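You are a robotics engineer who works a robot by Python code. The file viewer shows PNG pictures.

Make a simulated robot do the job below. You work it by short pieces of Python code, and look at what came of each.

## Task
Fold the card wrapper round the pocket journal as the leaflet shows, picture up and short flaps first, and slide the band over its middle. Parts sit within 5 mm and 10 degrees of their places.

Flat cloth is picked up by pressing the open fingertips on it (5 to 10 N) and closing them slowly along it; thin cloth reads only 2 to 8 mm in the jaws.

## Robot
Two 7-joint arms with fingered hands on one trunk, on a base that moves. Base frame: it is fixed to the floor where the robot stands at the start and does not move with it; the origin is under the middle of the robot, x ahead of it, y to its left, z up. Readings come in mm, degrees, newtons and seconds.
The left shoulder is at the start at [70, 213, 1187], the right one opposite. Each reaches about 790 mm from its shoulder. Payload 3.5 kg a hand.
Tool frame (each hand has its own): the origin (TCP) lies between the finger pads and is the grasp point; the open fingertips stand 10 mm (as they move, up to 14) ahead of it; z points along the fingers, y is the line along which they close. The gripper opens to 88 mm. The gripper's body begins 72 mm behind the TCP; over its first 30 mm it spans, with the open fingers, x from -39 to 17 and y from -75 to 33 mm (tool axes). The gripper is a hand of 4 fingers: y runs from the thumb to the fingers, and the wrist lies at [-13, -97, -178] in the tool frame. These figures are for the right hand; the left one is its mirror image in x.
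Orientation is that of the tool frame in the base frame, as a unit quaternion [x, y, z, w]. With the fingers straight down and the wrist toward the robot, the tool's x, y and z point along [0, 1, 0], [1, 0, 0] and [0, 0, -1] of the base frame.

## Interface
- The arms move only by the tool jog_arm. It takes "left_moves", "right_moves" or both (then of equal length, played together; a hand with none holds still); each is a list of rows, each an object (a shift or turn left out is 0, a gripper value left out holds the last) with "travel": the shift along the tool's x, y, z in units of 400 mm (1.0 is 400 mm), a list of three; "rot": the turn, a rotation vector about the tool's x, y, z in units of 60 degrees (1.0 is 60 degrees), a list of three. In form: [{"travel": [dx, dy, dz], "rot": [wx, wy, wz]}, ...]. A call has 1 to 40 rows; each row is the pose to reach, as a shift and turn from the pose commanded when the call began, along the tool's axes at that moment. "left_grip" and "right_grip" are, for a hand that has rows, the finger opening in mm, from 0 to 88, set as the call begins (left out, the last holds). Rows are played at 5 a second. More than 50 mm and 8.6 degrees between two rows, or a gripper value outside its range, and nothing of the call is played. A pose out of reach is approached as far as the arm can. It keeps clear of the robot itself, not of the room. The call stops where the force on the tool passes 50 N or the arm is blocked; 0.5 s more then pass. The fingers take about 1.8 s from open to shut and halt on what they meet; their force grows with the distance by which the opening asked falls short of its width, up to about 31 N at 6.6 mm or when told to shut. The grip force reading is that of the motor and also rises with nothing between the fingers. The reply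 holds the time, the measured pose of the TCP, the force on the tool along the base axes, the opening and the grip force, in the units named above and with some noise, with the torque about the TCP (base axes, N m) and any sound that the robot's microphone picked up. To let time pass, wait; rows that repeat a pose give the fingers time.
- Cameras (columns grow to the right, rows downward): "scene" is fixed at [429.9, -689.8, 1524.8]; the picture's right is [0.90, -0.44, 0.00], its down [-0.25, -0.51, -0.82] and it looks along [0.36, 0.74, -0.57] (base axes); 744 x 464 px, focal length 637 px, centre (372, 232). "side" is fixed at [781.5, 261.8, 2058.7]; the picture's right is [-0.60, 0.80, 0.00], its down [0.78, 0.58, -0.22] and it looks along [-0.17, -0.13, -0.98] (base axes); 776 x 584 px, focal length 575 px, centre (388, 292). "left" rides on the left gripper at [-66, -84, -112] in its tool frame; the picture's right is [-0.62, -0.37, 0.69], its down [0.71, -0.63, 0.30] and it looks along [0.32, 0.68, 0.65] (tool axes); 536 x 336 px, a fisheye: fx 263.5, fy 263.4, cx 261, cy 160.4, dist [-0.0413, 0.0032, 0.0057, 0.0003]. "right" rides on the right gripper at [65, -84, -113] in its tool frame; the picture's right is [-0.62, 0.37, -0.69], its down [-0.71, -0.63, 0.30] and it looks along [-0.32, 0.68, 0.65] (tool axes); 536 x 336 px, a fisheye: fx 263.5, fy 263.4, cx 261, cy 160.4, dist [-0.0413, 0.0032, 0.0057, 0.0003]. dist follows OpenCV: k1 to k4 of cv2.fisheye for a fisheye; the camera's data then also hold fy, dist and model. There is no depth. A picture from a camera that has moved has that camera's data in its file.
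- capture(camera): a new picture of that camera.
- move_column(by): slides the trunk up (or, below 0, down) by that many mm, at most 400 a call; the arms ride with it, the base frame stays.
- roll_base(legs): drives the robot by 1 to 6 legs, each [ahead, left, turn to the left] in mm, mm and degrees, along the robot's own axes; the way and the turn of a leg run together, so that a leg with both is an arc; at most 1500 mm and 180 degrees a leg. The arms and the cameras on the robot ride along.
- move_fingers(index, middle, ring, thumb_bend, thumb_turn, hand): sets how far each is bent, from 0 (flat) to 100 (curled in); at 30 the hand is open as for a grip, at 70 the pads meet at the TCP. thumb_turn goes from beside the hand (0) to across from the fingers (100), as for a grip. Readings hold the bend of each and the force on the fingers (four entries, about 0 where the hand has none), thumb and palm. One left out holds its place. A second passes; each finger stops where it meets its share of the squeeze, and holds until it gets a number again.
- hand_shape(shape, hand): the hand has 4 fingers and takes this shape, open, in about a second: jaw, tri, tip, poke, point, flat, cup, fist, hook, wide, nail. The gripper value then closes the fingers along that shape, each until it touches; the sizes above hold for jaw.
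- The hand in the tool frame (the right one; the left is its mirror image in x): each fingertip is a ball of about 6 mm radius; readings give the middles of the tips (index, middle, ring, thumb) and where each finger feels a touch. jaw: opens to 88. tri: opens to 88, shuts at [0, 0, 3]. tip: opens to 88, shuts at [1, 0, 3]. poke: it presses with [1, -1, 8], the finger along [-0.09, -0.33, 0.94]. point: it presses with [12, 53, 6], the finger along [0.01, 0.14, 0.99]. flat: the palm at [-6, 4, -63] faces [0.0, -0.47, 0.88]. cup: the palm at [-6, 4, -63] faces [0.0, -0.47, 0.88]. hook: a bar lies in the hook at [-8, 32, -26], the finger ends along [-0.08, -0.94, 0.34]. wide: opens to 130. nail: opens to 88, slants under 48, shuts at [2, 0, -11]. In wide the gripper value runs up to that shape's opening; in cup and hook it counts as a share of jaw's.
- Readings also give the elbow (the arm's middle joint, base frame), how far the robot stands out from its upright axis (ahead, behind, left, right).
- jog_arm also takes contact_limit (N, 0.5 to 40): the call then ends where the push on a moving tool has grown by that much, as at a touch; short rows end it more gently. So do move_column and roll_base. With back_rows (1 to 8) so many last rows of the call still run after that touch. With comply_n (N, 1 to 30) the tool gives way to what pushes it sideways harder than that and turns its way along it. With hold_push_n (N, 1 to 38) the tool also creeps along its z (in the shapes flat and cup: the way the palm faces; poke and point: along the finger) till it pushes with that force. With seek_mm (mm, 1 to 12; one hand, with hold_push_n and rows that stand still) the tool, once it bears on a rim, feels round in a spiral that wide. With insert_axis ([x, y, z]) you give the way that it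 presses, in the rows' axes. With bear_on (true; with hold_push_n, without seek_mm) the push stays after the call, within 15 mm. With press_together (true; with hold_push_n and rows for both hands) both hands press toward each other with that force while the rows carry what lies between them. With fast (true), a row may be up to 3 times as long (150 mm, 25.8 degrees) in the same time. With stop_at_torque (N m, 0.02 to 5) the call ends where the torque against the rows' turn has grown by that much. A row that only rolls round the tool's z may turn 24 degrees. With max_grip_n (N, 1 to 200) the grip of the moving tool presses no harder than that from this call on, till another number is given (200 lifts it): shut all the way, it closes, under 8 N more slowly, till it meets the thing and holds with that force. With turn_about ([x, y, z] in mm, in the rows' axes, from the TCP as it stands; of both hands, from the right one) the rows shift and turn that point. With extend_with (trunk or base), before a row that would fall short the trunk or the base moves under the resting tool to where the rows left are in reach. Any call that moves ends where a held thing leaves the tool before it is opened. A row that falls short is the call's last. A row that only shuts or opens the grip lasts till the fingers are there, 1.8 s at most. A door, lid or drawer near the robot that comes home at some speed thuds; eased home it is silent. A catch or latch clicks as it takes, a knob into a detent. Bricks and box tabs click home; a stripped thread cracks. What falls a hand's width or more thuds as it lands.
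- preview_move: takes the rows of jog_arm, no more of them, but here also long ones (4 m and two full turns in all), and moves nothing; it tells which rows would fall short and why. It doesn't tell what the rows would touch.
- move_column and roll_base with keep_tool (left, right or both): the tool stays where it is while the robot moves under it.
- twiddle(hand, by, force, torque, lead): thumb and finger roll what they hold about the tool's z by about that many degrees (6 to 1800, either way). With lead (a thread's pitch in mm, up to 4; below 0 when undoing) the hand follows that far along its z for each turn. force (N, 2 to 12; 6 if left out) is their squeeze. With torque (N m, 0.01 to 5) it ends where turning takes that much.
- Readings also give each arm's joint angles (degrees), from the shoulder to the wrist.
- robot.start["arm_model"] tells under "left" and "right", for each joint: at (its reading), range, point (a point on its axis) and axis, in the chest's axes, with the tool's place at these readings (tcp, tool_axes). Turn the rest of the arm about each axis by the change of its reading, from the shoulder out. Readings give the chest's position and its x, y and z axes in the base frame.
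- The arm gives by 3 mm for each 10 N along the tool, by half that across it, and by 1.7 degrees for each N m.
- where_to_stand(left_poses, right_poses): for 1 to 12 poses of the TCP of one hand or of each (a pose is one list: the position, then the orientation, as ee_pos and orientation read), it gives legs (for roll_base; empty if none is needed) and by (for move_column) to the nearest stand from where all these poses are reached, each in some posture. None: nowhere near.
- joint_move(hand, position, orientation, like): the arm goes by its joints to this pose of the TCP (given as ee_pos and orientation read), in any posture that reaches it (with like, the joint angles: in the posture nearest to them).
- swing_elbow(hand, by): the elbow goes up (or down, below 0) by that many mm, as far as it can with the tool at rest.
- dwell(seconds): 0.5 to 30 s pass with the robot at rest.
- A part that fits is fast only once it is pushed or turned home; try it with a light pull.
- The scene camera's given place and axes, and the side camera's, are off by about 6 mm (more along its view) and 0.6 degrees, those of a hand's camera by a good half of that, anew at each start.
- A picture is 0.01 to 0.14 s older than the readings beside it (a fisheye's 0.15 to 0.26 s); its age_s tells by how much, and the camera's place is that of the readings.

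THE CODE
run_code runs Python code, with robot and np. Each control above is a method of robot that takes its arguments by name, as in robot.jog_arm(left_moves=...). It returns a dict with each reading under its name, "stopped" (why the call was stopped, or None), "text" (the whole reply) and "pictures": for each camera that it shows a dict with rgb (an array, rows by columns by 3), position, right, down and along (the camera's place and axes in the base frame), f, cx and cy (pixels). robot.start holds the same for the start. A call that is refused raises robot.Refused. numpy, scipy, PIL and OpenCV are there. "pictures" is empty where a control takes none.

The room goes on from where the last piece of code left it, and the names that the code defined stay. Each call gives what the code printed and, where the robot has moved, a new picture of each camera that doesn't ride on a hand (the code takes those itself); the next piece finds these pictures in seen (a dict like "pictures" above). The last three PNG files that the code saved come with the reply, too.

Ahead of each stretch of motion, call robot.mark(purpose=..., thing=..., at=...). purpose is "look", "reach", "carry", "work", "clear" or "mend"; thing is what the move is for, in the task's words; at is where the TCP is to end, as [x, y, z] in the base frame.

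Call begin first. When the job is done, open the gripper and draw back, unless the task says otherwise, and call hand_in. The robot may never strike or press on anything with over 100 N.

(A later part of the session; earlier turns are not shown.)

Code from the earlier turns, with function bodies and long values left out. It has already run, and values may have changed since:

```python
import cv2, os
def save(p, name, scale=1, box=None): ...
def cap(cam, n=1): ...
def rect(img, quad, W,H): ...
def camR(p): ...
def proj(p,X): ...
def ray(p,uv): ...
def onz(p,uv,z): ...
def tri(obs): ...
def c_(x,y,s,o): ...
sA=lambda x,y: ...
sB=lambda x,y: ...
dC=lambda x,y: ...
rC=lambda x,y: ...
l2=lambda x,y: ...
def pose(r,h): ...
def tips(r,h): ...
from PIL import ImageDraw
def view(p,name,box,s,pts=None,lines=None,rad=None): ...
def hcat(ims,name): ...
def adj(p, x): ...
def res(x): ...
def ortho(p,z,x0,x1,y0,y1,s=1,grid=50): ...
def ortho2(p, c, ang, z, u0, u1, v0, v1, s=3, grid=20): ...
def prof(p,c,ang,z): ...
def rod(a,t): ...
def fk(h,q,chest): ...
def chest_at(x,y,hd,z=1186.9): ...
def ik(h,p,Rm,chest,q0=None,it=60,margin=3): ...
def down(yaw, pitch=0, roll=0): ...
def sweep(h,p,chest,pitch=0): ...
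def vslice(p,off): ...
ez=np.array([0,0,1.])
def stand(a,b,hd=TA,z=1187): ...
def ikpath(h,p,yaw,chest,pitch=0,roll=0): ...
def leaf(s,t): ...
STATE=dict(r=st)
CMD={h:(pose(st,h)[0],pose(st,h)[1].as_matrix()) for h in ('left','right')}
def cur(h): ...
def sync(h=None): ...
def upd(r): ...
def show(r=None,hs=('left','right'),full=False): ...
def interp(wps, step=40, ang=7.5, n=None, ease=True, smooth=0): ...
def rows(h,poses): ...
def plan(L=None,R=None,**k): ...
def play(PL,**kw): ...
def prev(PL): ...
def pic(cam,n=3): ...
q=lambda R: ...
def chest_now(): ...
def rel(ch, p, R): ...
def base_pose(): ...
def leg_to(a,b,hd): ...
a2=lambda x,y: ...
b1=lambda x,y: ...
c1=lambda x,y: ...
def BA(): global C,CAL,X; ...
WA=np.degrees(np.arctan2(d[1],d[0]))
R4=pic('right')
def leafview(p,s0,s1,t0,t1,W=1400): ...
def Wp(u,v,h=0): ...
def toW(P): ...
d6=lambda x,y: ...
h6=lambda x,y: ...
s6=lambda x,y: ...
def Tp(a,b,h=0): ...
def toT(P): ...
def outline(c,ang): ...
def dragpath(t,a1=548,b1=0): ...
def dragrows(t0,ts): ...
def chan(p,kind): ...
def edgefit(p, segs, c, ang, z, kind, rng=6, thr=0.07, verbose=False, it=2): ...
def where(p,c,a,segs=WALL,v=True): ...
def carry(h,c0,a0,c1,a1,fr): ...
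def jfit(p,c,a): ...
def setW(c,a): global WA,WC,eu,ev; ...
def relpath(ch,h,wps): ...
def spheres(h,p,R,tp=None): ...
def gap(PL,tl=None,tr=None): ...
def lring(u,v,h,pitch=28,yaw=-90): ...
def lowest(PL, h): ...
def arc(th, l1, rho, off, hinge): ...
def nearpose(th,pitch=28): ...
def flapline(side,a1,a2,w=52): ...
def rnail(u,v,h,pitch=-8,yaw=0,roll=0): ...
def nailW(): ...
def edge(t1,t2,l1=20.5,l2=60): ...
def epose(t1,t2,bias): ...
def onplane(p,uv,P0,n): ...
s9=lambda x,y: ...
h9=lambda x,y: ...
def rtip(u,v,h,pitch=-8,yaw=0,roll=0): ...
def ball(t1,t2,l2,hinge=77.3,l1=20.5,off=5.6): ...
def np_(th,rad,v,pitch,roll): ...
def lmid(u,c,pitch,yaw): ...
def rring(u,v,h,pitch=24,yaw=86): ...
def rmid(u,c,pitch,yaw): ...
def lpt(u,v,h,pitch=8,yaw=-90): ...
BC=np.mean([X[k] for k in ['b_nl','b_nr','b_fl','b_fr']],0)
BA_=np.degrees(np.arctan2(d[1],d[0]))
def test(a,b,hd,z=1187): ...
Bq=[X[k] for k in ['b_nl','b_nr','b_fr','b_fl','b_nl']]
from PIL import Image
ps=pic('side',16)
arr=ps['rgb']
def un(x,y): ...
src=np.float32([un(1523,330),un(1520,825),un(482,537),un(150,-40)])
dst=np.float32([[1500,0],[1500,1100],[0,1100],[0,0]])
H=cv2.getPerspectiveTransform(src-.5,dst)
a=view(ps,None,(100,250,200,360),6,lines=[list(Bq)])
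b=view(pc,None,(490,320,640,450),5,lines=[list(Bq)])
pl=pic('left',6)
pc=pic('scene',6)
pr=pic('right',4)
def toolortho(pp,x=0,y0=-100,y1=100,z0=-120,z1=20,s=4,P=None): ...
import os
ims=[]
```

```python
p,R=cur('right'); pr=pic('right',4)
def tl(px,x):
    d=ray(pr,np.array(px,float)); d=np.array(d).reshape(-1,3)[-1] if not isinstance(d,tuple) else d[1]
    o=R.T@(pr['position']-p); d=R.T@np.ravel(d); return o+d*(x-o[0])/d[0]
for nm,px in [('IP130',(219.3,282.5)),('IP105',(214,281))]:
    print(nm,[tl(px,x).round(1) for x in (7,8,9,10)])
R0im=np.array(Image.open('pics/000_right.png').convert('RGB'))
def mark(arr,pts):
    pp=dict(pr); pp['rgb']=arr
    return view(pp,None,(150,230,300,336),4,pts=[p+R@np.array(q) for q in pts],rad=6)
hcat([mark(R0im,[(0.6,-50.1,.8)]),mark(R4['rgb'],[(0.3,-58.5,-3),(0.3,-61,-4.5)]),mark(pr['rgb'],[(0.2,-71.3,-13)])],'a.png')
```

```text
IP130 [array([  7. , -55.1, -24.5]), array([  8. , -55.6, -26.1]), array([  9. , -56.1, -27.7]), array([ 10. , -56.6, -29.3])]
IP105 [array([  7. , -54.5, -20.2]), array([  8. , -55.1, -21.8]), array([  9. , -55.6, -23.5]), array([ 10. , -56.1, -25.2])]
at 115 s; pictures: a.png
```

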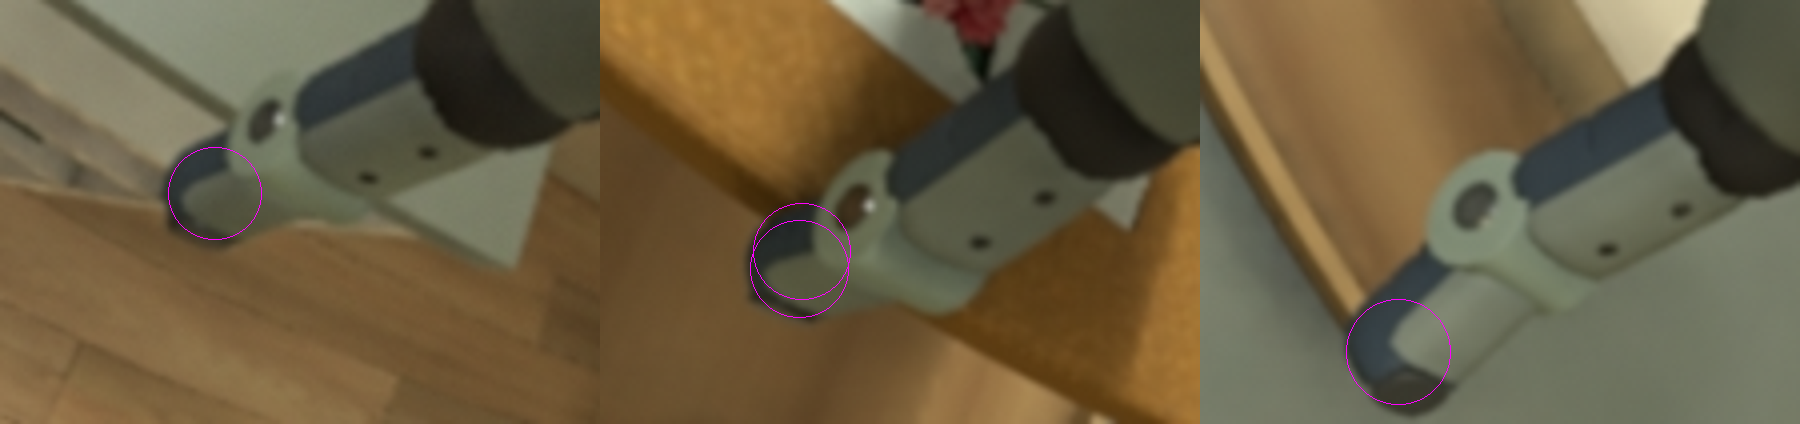

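```python
ps=pic('side',6); pc=pic('scene',6)
# tray's far right corner, both cameras
for nm,pp,px in [('scene',pc,(490+(1248-600)/5,320+343/5)),('side',ps,(100+103/6,250+466/6))]:
    print(nm,'tray corner',toT(onz(pp,px,874)).round(1))
print('far rim', toT(onz(pc,(490+(810-600)/5,320+0),874)).round(1))
yb=np.array([np.cos(np.radians(BA_)),np.sin(np.radians(BA_)),0]); xb=np.array([-yb[1],yb[0],0])
Rb=down(BA_,-3); Rs_=down(WA+90,-3)
FT=np.array([-8.,70.4,-11.4])   # fingers' middle in the tool frame
def bgrip(out=0,up=0): return (BC+(59.85+6.3+out)*yb+(-3.5+up)*ez-Rb@FT, Rb)
print(bgrip()[0], 'band top centre in tool',Rb.T@(BC-bgrip()[0]))
BT=Rb.T@(BC-bgrip()[0])
def bpose(P,Rm=None):
    Rm=Rs_ if Rm is None else Rm
    return (P-Rm@BT,Rm)
hov=bgrip(4,22)
mid=((CMD['right'][0]+hov[0])/2+np.array([15,-5,18]),down(20,-1))
PL=plan(R=[mid,hov],step=35,smooth=1); print(len(PL['right']))
way=[mid,hov,bgrip(3),bgrip(0,40),(Tp(760,-320,110),down(25,-3)),(Tp(600,-200,90),down(55,-3)),(Wp(-140,-60,40),down(85,-3)),bpose(Wp(-125,0,28)),bpose(Wp(0,0,29))]
PP=plan(R=way,step=45,ang=8,n=38); rr=prev(PP); print(gap(PP))
```

```text
scene tray corner [ 935.4 -412.6   12.8]
side tray corner [ 934.5 -412.6   12.8]
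far rim [ 932.  -253.9   12.8]
[ 896.  -264.3  885.9] band top centre in tool [ -8.    4.2 -11.4]
6
every row is in reach
right fingertips at the last pose, as now bent (base frame): [[520.0, 171.0, 887.0], [534.0, 172.0, 886.0], [548.0, 173.0, 890.0], [531.0, 30.0, 896.0]]
[381, 383, 388, 391, 390, 391, 388, 391, 395, 386, 379, 374, 371, 361, 351, 323, 294, 266, 239, 214, 190, 168, 148, 132, 121, 113, 109, 113, 124, 141, 155, 152, 147, 120, 93, 65, 38, 25]
at 115 s; pictures: scene, side
```

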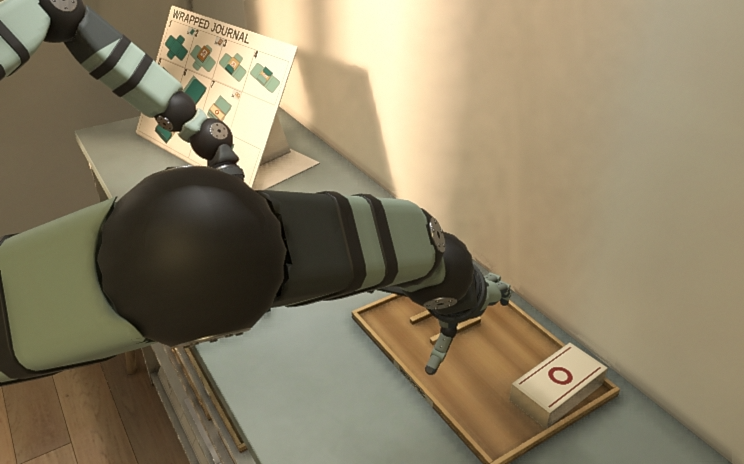

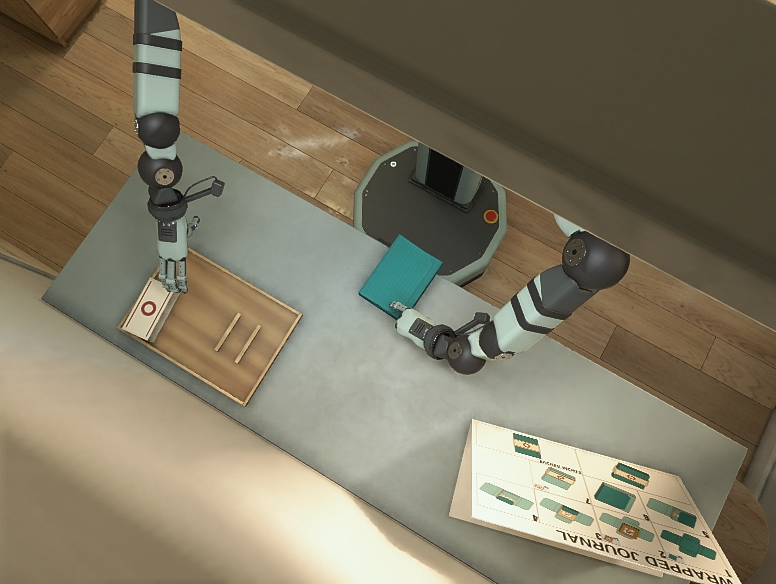

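```python
hov=bgrip(3,20)
PL=plan(R=[mid,hov],step=32,smooth=1)
robot.mark(purpose='reach',thing='band',at=bgrip()[0].tolist())
r=play(PL); show(r)
ps=pic('side',4); pc=pic('scene',4); pr=pic('right',4)
T=tips(r,'right'); print('tips rel. band',[( (t-BC)@xb,(t-BC)@yb,(t-BC)@ez) for t in T.round(2)].__repr__()[:0], np.c_[(T-BC)@xb,(T-BC)@yb,(T-BC)@ez].round(1))
a=view(ps,None,(90,250,200,370),5,lines=[list(Bq)],pts=T,rad=6)
b=view(pc,None,(470,300,640,450),4,lines=[list(Bq)],pts=T,rad=6)
hcat([a,b],'band.png')
view(pr,'r.png',(100,0,536,336),3,lines=[list(Bq)],pts=T,rad=6)
```

```text
t 117.2 stopped None base [156.8, -43.7, 6.2] chest [161.4, -44.7, 1187.3]
  left [605.3 178.9 881.3] y [0.042, -0.988, 0.152] z [0.003, -0.152, -0.988] F [1.1, -0.8, 3.2] M [-0.2, 0.01, 0.02] w 80.5 g 0.0 point
     q [113.8, 34.6, 18.6, 92.5, -13.8, -39.9, -106.2] ff [3.7, 0.0, 0.0, 0.0, 0.1, 0.0] tips [[-11.8, 52.5, -0.3], [7.1, -6.3, -47.8], [21.2, -8.4, -52.6], [-15.2, 25.9, -22.2]]
  right [ 898.2 -262.5  906.6] y [0.975, 0.218, -0.05] z [-0.049, -0.01, -0.999] F [-0.2, 0.1, -0.4] M [-0.02, 0.01, 0.02] w 129.7 g 0.1 wide
     q [98.7, 19.8, 29.5, 40.0, 17.1, -25.6, -42.4] ff [0.1, 0.0, 0.1, 0.1, 0.0, 0.0] tips [[5.3, 69.8, -11.6], [-8.9, 71.2, -11.2], [-22.9, 70.8, -14.9], [0.2, -71.3, -13.0]]
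   left_still pressing with 4
   left_touch [[-12.1, 52.2, 4.8], None, None, None]
   right joints allow a turn about the tool's z of [40.0, -10.0]
tips rel. band  [[ 14.6  68.1  17.7]
 [  0.4  69.5  17.2]
 [-13.6  69.2  20.9]
 [  9.4 -72.8  26.1]]
at 117 s; pictures: scene, side, band.png, r.png
```

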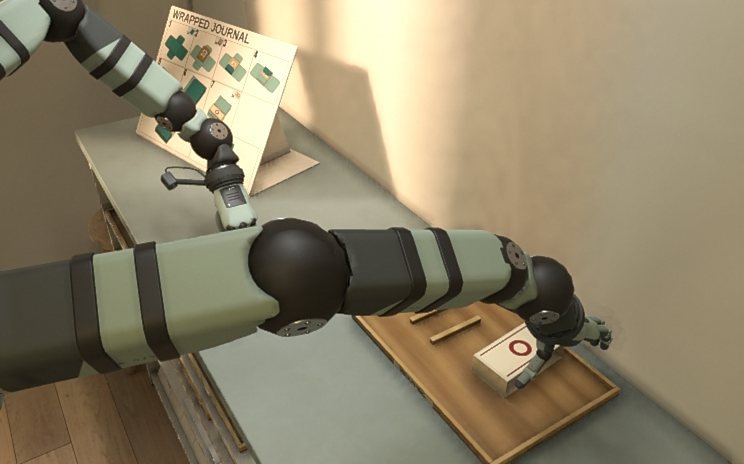

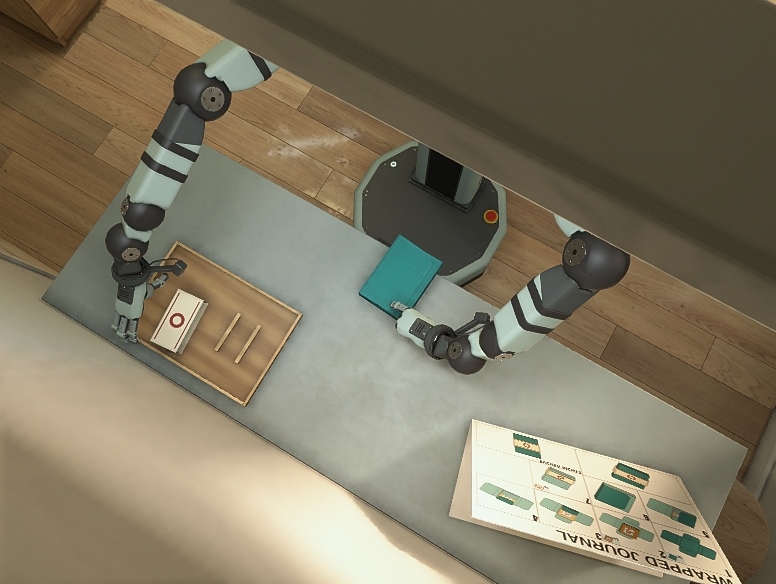

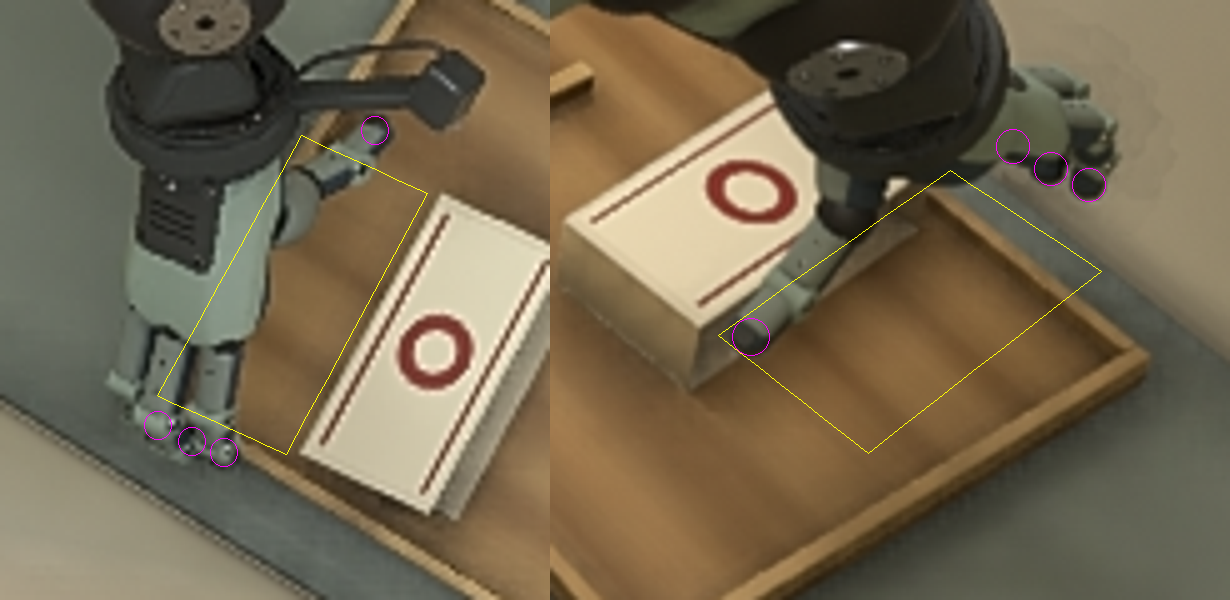

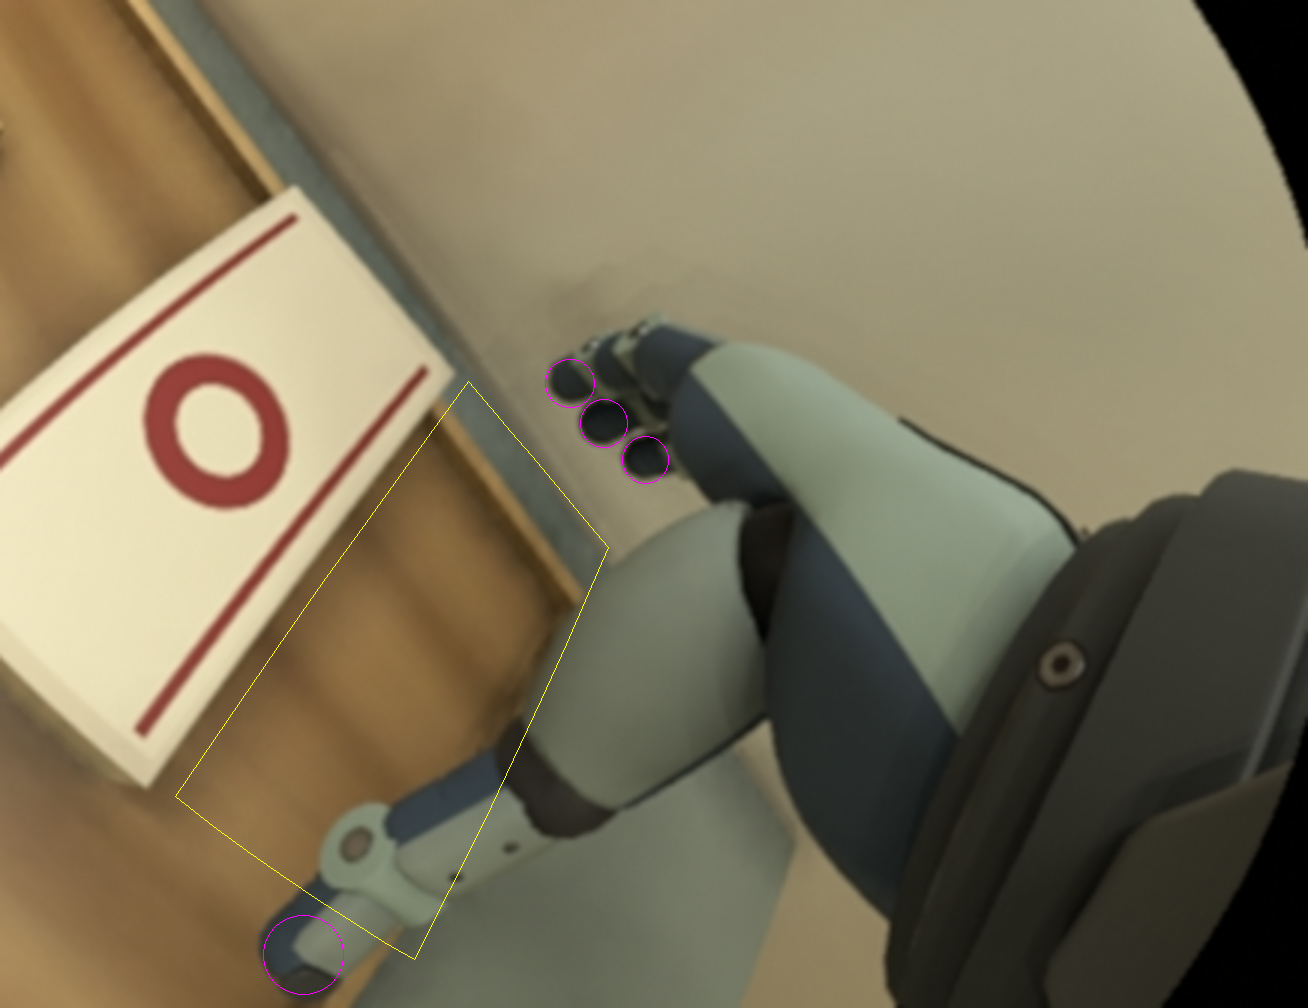

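```python
ps=pic('side',8); pc=pic('scene',6); pr=pic('right',4)
print(r['text'][-400:])
def bandq(c,a,z=None):
    y=np.array([np.cos(np.radians(a)),np.sin(np.radians(a)),0]); x=np.array([-y[1],y[0],0])
    return [c-59.85*y+30*x,c-59.85*y-30*x,c+59.85*y-30*x,c+59.85*y+30*x,c-59.85*y+30*x]
nr=tri([(ps,(90+443/5,250+195/5)),(pc,(470+(699-550)/4,300+326/4)),(pr,(100+148/3,787/3))]) if False else None
for nm,pp,px in [('side nr',ps,(90+443/5,250+195/5)),('side fr',ps,(90+301/5,250+453/5)),('side fl',ps,(90+429/5,250+512/5)),
   ('scene nr',pc,(470+(699-550)/4,300+326/4)),('scene nl',pc,(470+(566-550)/4,300+220/4)),
   ('right nr',pr,(100+148/3,787/3)),('right fr',pr,(100+456/3,373/3)),('right fl',pr,(100+296/3,186/3))]:
    print(nm,onz(pp,px,897.1).round(1))
a=view(ps,None,(130,270,230,370),6); b=view(pc,None,(450,300,590,410),5); hcat([a,b],'band.png')
save(pr,'r.png',2.5)
```

```text
[98.7, 19.8, 29.5, 40.0, 17.1, -25.6, -42.4]
right_elbow: [544.0, -300.2, 1205.8]
right joints allow a turn about the tool's z of: [40.0, -10.0]
trunk travel left (down, up): [-750.0, 90.0]
robot x, y, heading: [156.8, -43.7, 6.2]
stands out: [796.0, 265.0, 446.0, 374.0]
chest position: [161.4, -44.7, 1187.3]
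chest axes: [[0.9939, 0.1103, -0.0037], [-0.1103, 0.9939, 0.0001], [0.0037, 0.0003, 1.0]]
side nr [ 834.2 -249.1  897.1]
side fr [ 949.9 -224.5  897.1]
side fl [ 936.8 -166.8  897.1]
scene nr [ 834.5 -249.   897.1]
scene nl [ 822.2 -191.   897.1]
right nr [ 835.  -250.5  897.1]
right fr [ 951.6 -225.3  897.1]
right fl [ 938.9 -166.6  897.1]
at 117 s; pictures: band.png, r.png
```

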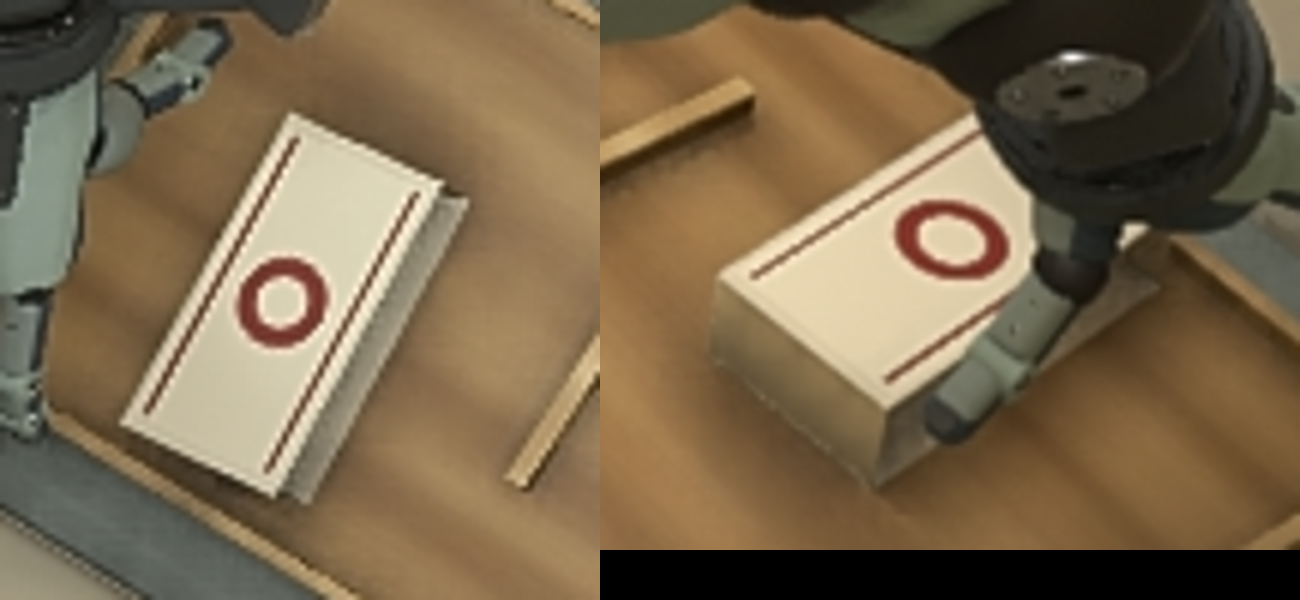

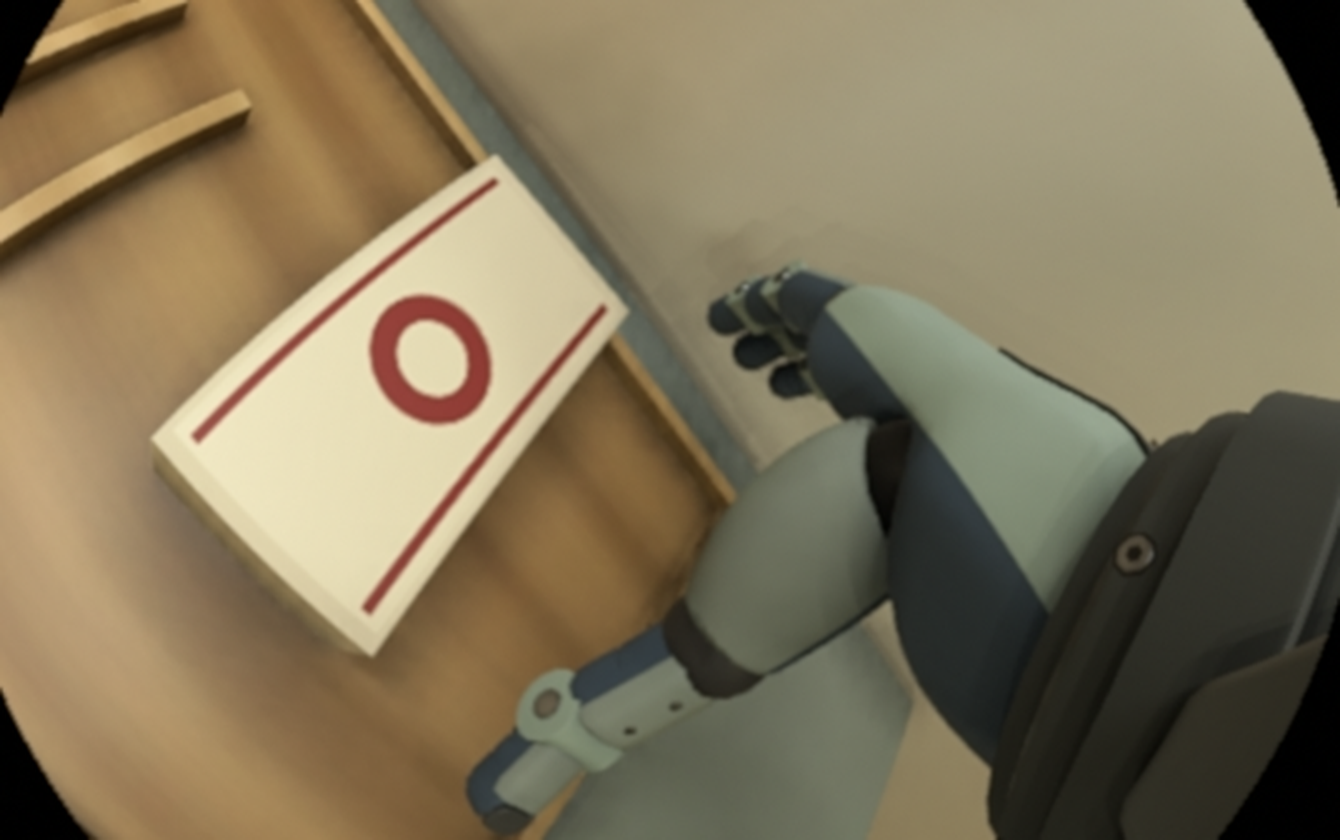

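```python
S_=lambda x,y:(130+x/6,270+y/6); C_=lambda x,y:(450+(x-600)/5,300+y/5); R__=lambda x,y:(x/2.5,y/2.5)
obs={'nl':[(ps,S_(444,183)),(pc,C_(718,275)),(pr,R__(151,438))],
     'nr':[(ps,S_(291,112)),(pc,C_(886,409)),(pr,R__(373,657))],
     'fr':[(ps,S_(120,424)),(pr,R__(630,312))],
     'fl':[(ps,S_(275,498)),(pr,R__(497,154))]}
Cn={}
for k,o in obs.items():
    Xk,e=tri(o); Cn[k]=Xk; print(k,Xk.round(1),e,'right only',onz(pr,o[-1][1],897.1).round(1))
cn=np.mean(list(Cn.values()),0); dv=Cn['fr']+Cn['fl']-Cn['nr']-Cn['nl']; print(cn,np.degrees(np.arctan2(dv[1],dv[0])),np.linalg.norm(dv)/2,np.linalg.norm(Cn['fl']+Cn['nl']-Cn['fr']-Cn['nr'])/2)
print([toT(c).round(1) for c in Cn.values()])
```

```text
nl [ 821.6 -191.2  897.2] [[-0.2, 0.1], [0.1, 0.2], [-1.1, -0.5]] right only [ 822.  -191.7  897.1]
nr [ 834.1 -249.9  897.7] [[-0.2, -0.0], [0.2, -0.0], [-1.4, -0.1]] right only [ 834.7 -250.6  897.1]
fr [ 950.4 -225.1  897.6] [[-0.3, -0.1], [-0.6, -0.3]] right only [ 951.4 -225.6  897.1]
fl [ 938.  -166.2  897.7] [[-0.3, 0.0], [-0.8, -0.2]] right only [ 939.2 -166.3  897.1]
[ 886.  -208.1  897.6] 12.088353046567406 118.99474886373748 60.04528810458674
[array([ 795.7, -280.2,   36. ]), array([ 801.6, -339.9,   36.5]), array([ 919.9, -328. ,   36.4]), array([ 914.1, -268.2,   36.5])]
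at 117 s; pictures: none, as the robot has not moved
```

```python
BC=np.array([886.4,-208.3,897.4]); BA_=12.1; Bq=bandq(BC,BA_)
yb=np.array([np.cos(np.radians(BA_)),np.sin(np.radians(BA_)),0]); xb=np.array([-yb[1],yb[0],0])
Rb=down(BA_,-3)
h1=bgrip(3,19); h1=(h1[0]-14*xb,h1[1])
PL=plan(R=[h1,bgrip(3,11)],n=5); rr=prev(PL)
robot.mark(purpose='reach',thing='band',at=bgrip()[0].tolist())
if 'short' not in rr['text']:
    r=play(PL); show(r)
    ps=pic('side',4); pc=pic('scene',4); pr=pic('right',4)
    T=tips(r,'right'); print('tips rel. band', np.c_[(T-BC)@xb,(T-BC)@yb,(T-BC)@ez].round(1))
    a=view(ps,None,(120,260,230,380),5,lines=[list(Bq)],pts=T,rad=6)
    b=view(pc,None,(440,280,610,430),4,lines=[list(Bq)],pts=T,rad=6)
    hcat([a,b],'band.png')
    view(pr,'r.png',(100,0,536,336),3,lines=[list(Bq)],pts=T,rad=6)
```

```text
every row is in reach
right fingertips at the last pose, as now bent (base frame): [[950.0, -181.0, 906.0], [954.0, -194.0, 905.0], [957.0, -208.0, 909.0], [814.0, -215.0, 914.0]]
t 118.9 stopped None base [156.8, -43.7, 6.2] chest [162.0, -42.7, 1186.2]
  left [605.3 179.4 881.6] y [0.042, -0.988, 0.152] z [0.003, -0.152, -0.988] F [1.6, 0.2, 5.3] M [-0.23, 0.06, 0.04] w 0.2 g 0.0 point
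     q [113.9, 34.7, 18.6, 92.6, -13.8, -39.9, -106.2] ff [4.7, 0.0, 0.0, 0.0, 0.0, 0.0] tips [[-12.0, 53.6, 0.3], [7.1, -6.3, -47.8], [21.2, -8.4, -52.6], [-15.2, 25.9, -22.2]]
  right [ 882.  -200.1  898. ] y [0.976, 0.211, -0.051] z [-0.05, -0.008, -0.999] F [-0.2, -0.7, 0.4] M [0.0, 0.05, 0.0] w 129.7 g 0.0 wide
     q [101.5, 16.1, 31.2, 50.0, 20.7, -17.0, -37.5] ff [0.0, 0.1, 0.0, 0.0, 0.0, 0.0] tips [[5.3, 69.8, -11.6], [-8.9, 71.2, -11.2], [-22.9, 70.8, -14.9], [0.2, -71.3, -13.0]]
   left_still pressing with 4
   left_touch [[-11.7, 52.1, 3.9], None, None, None]
   right joints allow a turn about the tool's z of [40.0, -30.0]
tips rel. band [[ 14.3  67.7   8.6]
 [  0.1  69.1   8.1]
 [-13.9  68.9  11.8]
 [  9.  -73.1  17.2]]
at 119 s; pictures: scene, side, band.png, r.png
```

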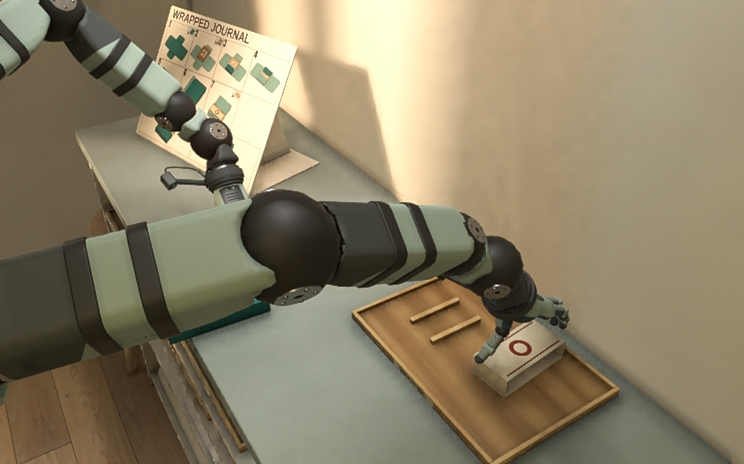

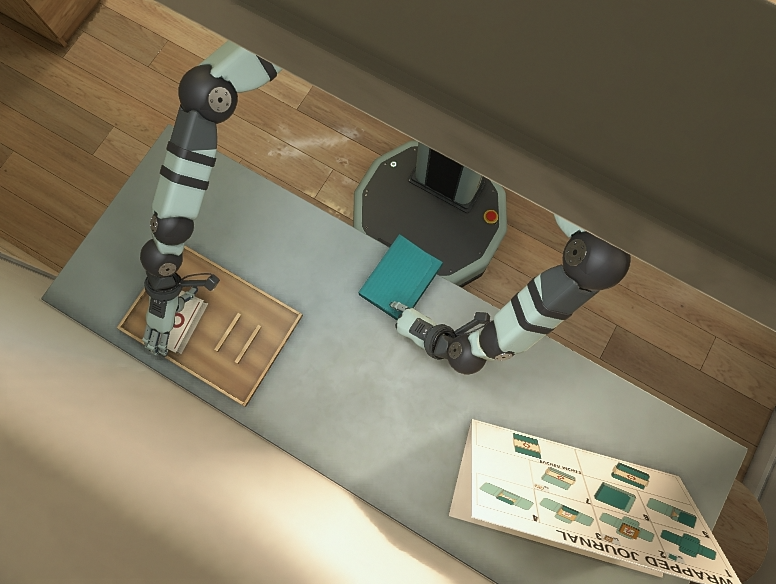

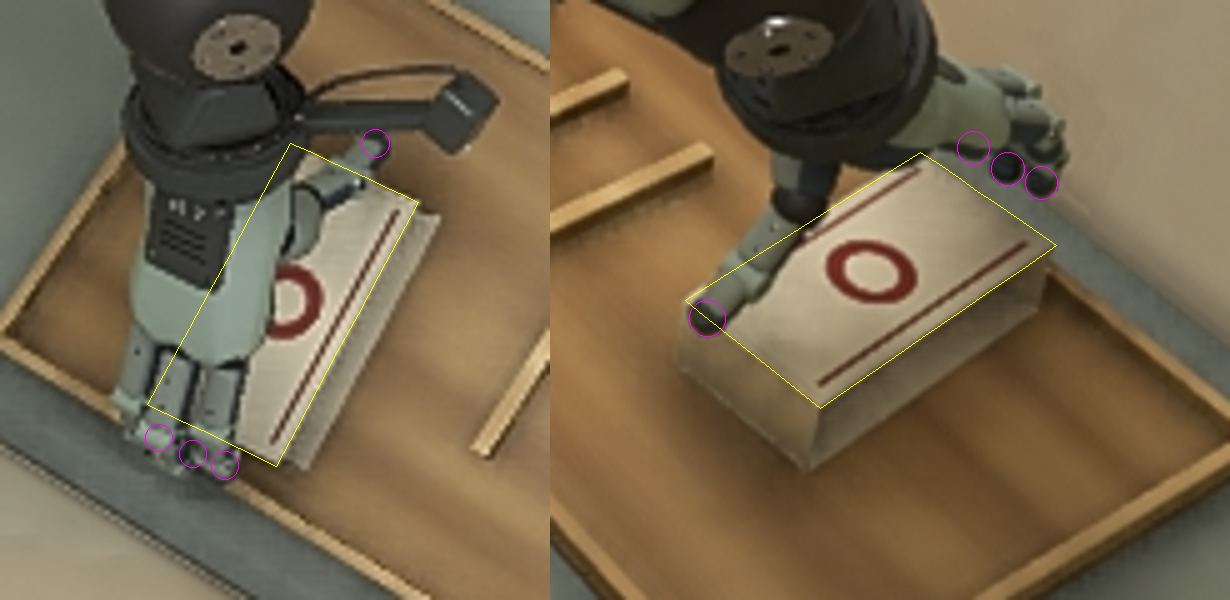

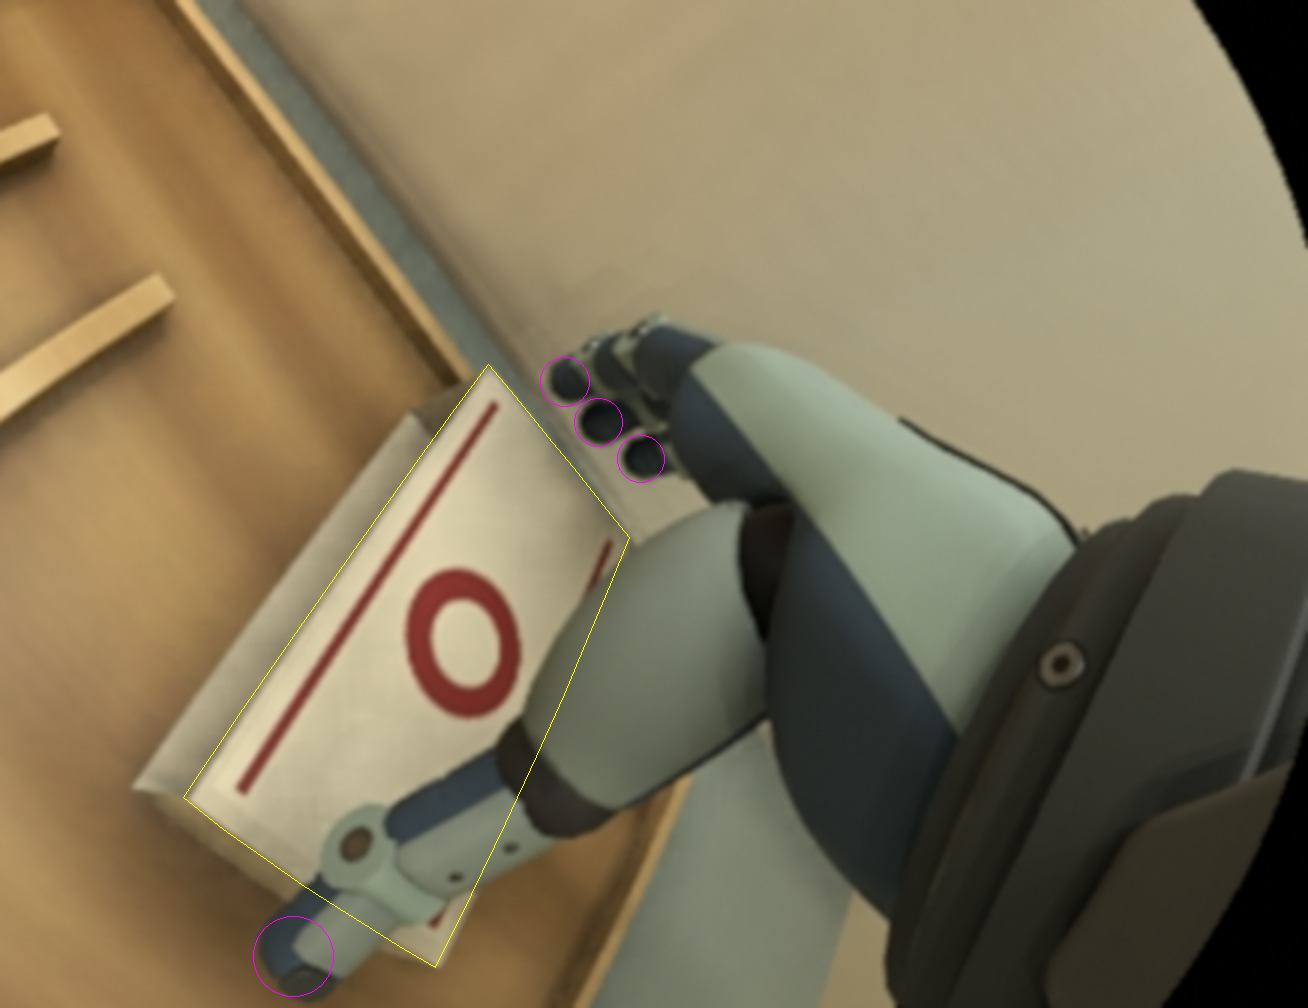

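```python
PL={'right':[bgrip(3,6),bgrip(2.8,1),bgrip(1.5,-1),bgrip(0.3,-1)]}
r=play(PL,max_grip_n=14); show(r,('right',))
T=tips(r,'right'); print('tips rel. band', np.c_[(T-BC)@xb,(T-BC)@yb,(T-BC)@ez].round(1))
if not r['stopped'] and np.linalg.norm(r['right_contact_force'])<4:
    r=upd(robot.move_fingers(thumb_bend=50,hand='right')); show(r); print(r['right_bend'])
    T=tips(r,'right'); print('tips rel. band', np.c_[(T-BC)@xb,(T-BC)@yb,(T-BC)@ez].round(1))
ps=pic('side',4); pc=pic('scene',4); pr=pic('right',4)
Bb=[q-31*ez for q in Bq]
a=view(ps,None,(120,260,230,380),5,lines=[list(Bq)],pts=T,rad=6)
b=view(pc,None,(440,280,610,430),4,lines=[list(Bq)],pts=T,rad=6)
hcat([a,b],'band.png')
view(pr,'r.png',(100,0,536,336),3,lines=[list(Bq),Bb],pts=T,rad=6)
```

```text
t 120.1 stopped None base [156.8, -43.7, 6.2] chest [161.9, -42.8, 1186.2]
  right [ 879.8 -201.3  885.9] y [0.976, 0.211, -0.05] z [-0.049, -0.009, -0.999] F [1.0, -0.7, 0.0] M [0.01, 0.0, -0.01] w 129.7 g 0.0 wide
     q [100.4, 16.3, 31.2, 50.3, 19.8, -15.6, -37.3] ff [0.1, 0.1, 0.1, 0.1, 0.1, 0.0] tips [[5.3, 69.8, -11.6], [-8.9, 71.2, -11.2], [-22.9, 70.8, -14.9], [0.2, -71.3, -13.0]]
   left_still pressing with 4
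   left_touch [[-11.4, 52.1, 4.4], None, None, None]
   right joints allow a turn about the tool's z of [40.0, -30.0]
tips rel. band [[ 13.6  65.3  -3.4]
 [ -0.6  66.7  -3.9]
 [-14.6  66.5  -0.2]
 [  8.3 -75.6   5. ]]
t 121.3 stopped None base [156.8, -43.7, 6.2] chest [160.2, -41.5, 1187.3]
  left [605.1 179.6 881.8] y [0.044, -0.987, 0.152] z [0.005, -0.151, -0.988] F [1.0, -0.9, 2.4] M [-0.2, 0.07, 0.08] w 0.2 g 0.1 point
     q [113.7, 34.6, 18.6, 92.4, -13.8, -39.9, -106.2] ff [3.5, 0.0, 0.0, 0.1, 0.0, 0.0] tips [[-12.0, 53.6, 0.3], [7.1, -6.3, -47.8], [21.2, -8.4, -52.6], [-15.2, 25.9, -22.2]]
  right [ 878.2 -199.8  888.3] y [0.976, 0.211, -0.061] z [-0.06, -0.011, -0.998] F [-3.0, -1.0, 6.1] M [-0.14, 0.3, -0.05] w 115.8 g 10.9 fingers
     q [100.5, 15.9, 31.1, 49.8, 20.4, -16.6, -37.2] ff [3.1, 3.4, 2.9, 0.0, 12.8, 0.1] tips [[4.7, 74.1, -14.7], [-9.1, 74.1, -13.0], [-23.2, 74.1, -17.2], [-11.3, -55.2, -3.0]]
   left_mean force [1.15, -0.17, 3.66]
   left_still pressing with 4
   left_touch [[-11.7, 52.9, 4.0], None, None, None]
   right_mean force [-0.86, 0.33, 2.57]
   right_touch [[5.2, 69.0, -14.5], [-9.1, 70.3, -12.1], [-23.8, 70.0, -15.2], [-10.7, -49.3, -5.2]]
[9.0, 13.0, 9.0, 11.0, 100.0]
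tips rel. band [[ 14.8  68.6   1.1]
 [  1.   68.5  -0.7]
 [-13.1  68.8   3.5]
 [ -1.4 -61.1  -2.8]]
at 121 s; pictures: scene, side, band.png, r.png
```

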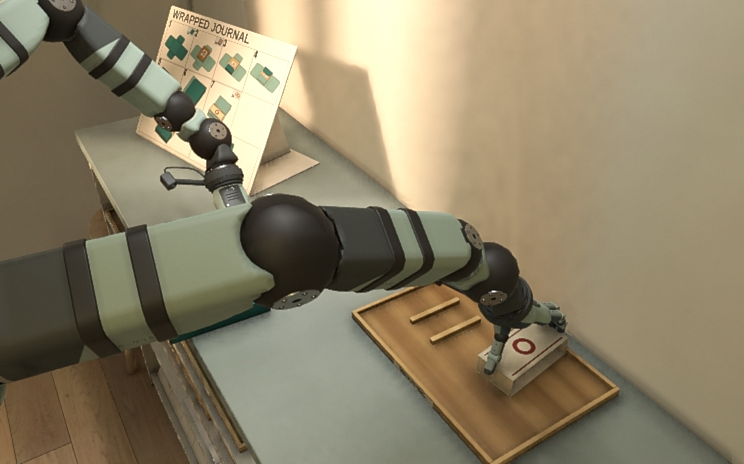

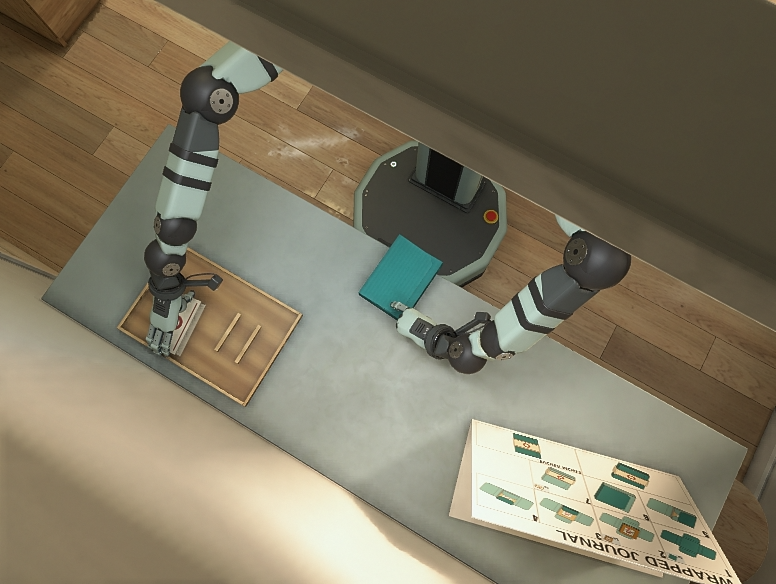

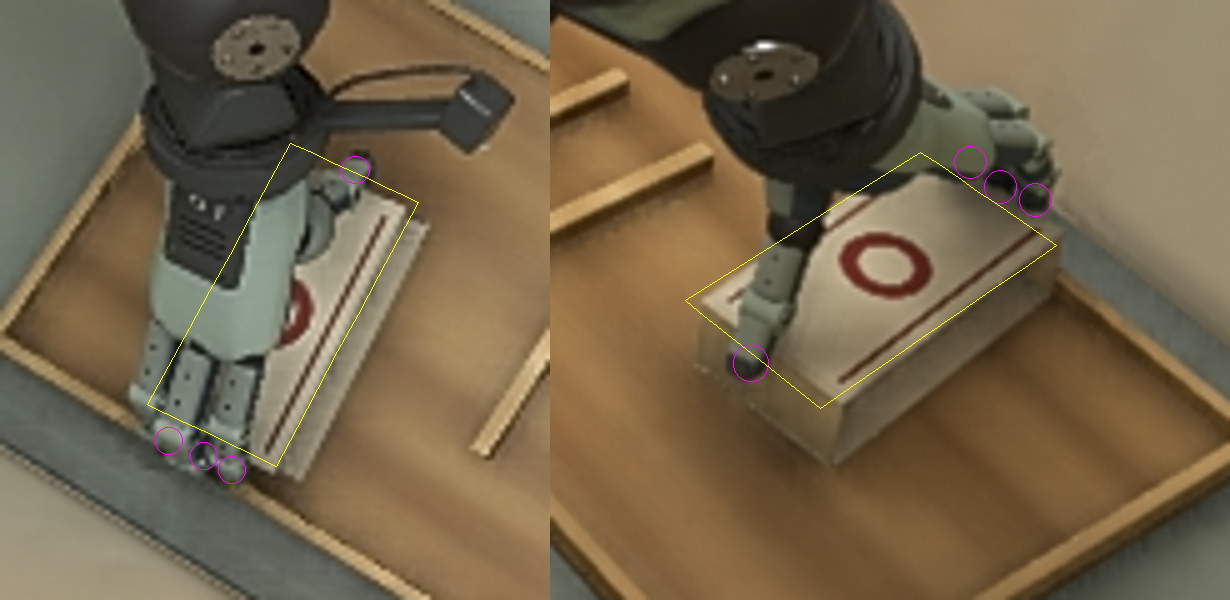

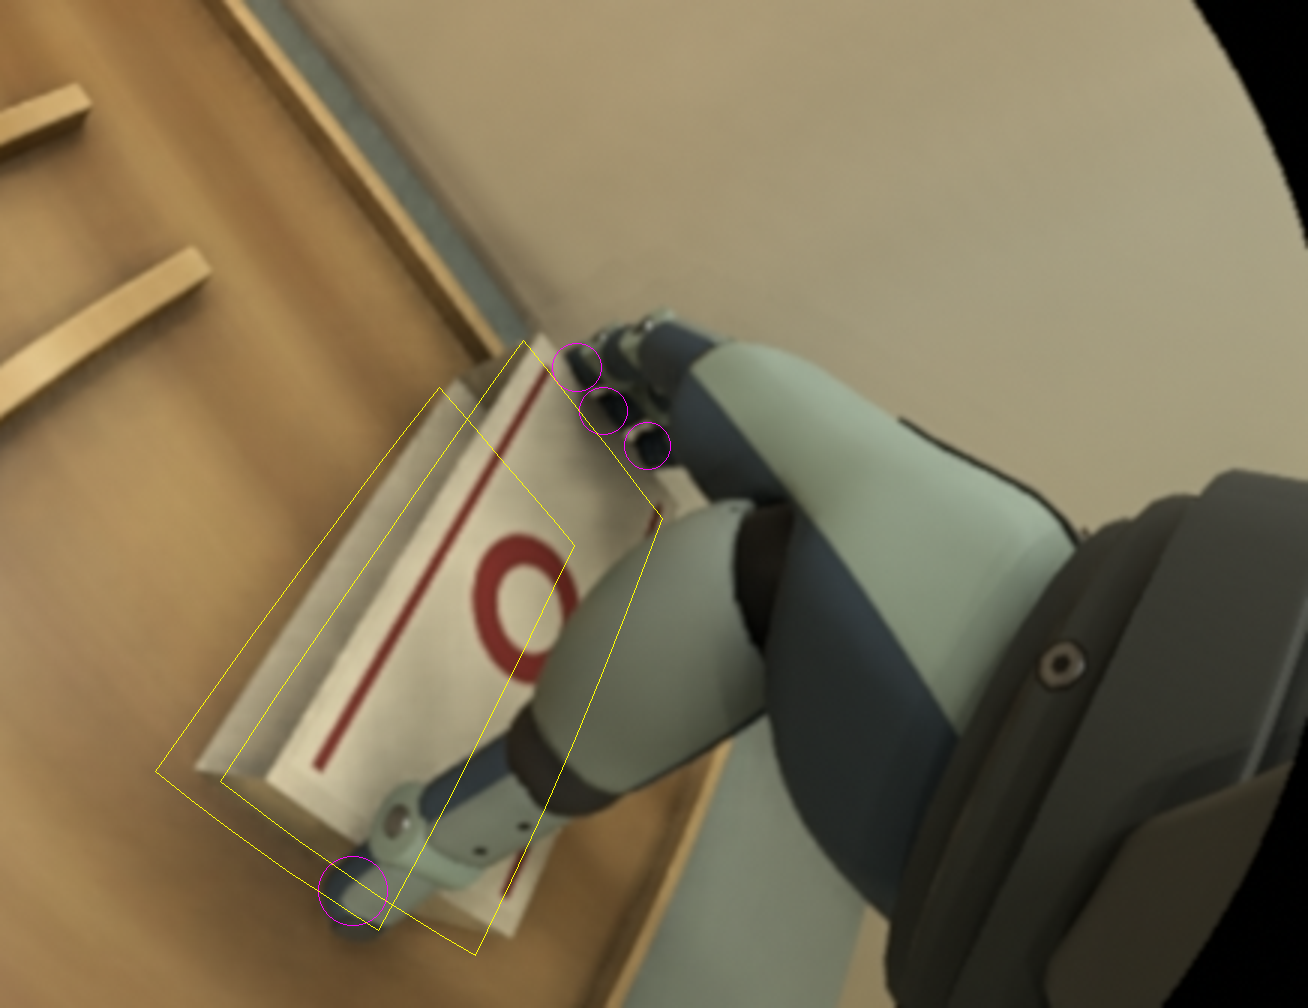

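```python
g0=CMD['right'][0].copy()
end=bpose(Wp(-122,-3,30))
robot.mark(purpose='carry',thing='band',at=end[0].round().tolist())
PL={'right':[(g0+z*ez-0.12*z*yb,Rb) for z in (4,11,22)]}
r=play(PL); show(r,('right',))
ok=(not r['stopped']) and r['right_finger forces'][4]>4 and r['right_width']>108
print('ok',ok)
way=[(g0+60*ez-35*yb,down(15,-3)),(Tp(740,-270,95),down(28,-3)),(Tp(590,-190,85),down(55,-3)),(Wp(-110,-135,65),down(74,-3)),(Wp(-140,-55,35),down(88,-3)),end]
PL=plan(R=way,step=38,ang=6,smooth=2); print(len(PL['right'])); rr=prev(PL); print(gap(PL))
def bandpts(p,R):
    c=p+R@BT; x=R[:,0]; y=R@rod([1,0,0],-np.radians(3))[:,1]; z=np.cross(x,y)
    return np.array([c+a*x+b*y+31*z for a in np.linspace(-30,30,5) for b in np.linspace(-60,60,9)])
def pkgclear(P):
    w=toW(P); d=np.stack([np.maximum(np.abs(w[:,0])-78,0),np.maximum(np.abs(w[:,1])-57,0),np.maximum(w[:,2]-26,0)],1)
    return int(np.linalg.norm(d,axis=1).min())
print([pkgclear(bandpts(*q)) for q in PL['right']]); print([int(bandpts(*q)[:,2].min()-860) for q in PL['right']])
ps=pic('side',3); pc=pic('scene',3); pr=pic('right',3)
a=view(ps,None,(120,260,230,380),5); b=view(pc,None,(440,270,610,420),4); hcat([a,b],'band.png'); save(pr,'r.png',2)
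```

```text
t 122.8 stopped stopped in row 3 (right hand): the held thing left the tool; the commanded pose is now the measured one base [156.8, -43.7, 6.2] chest [162.7, -42.0, 1187.5]
  right [ 875.9 -200.2  905.8] y [0.976, 0.211, -0.053] z [-0.051, -0.013, -0.999] F [0.3, 0.0, 0.1] M [-0.02, 0.03, 0.03] w 80.6 g 0.1 fingers
     q [104.1, 17.0, 31.0, 53.7, 21.4, -16.0, -37.0] ff [0.1, 0.0, 0.0, 0.1, 0.1, 0.0] tips [[4.8, 69.7, -11.6], [-9.7, 70.3, -11.1], [-22.4, 71.0, -14.3], [-13.6, -22.0, 4.4]]
   left_still pressing with 4
   left_touch [[-12.5, 51.9, 3.0], None, None, None]
   right joints allow a turn about the tool's z of [50.0, -30.0]
   stopped in row 3 (right hand) the held thing left the tool; the commanded pose is now the measured one
ok False
19
every row is in reach
right fingertips at the last pose, as now bent (base frame): [[400.0, 162.0, 890.0], [414.0, 163.0, 889.0], [428.0, 164.0, 892.0], [422.0, 70.0, 879.0]]
[332, 332, 329, 322, 316, 288, 253, 221, 192, 169, 152, 143, 138, 138, 140, 145, 151, 151, 146]
[307, 297, 283, 266, 241, 208, 173, 141, 116, 98, 80, 62, 44, 27, 12, 1, 11, 15, 13]
[43, 58, 68, 73, 73, 72, 70, 68, 65, 62, 59, 55, 51, 46, 39, 28, 17, 8, 0]
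at 123 s; pictures: scene, side, band.png, r.png
```

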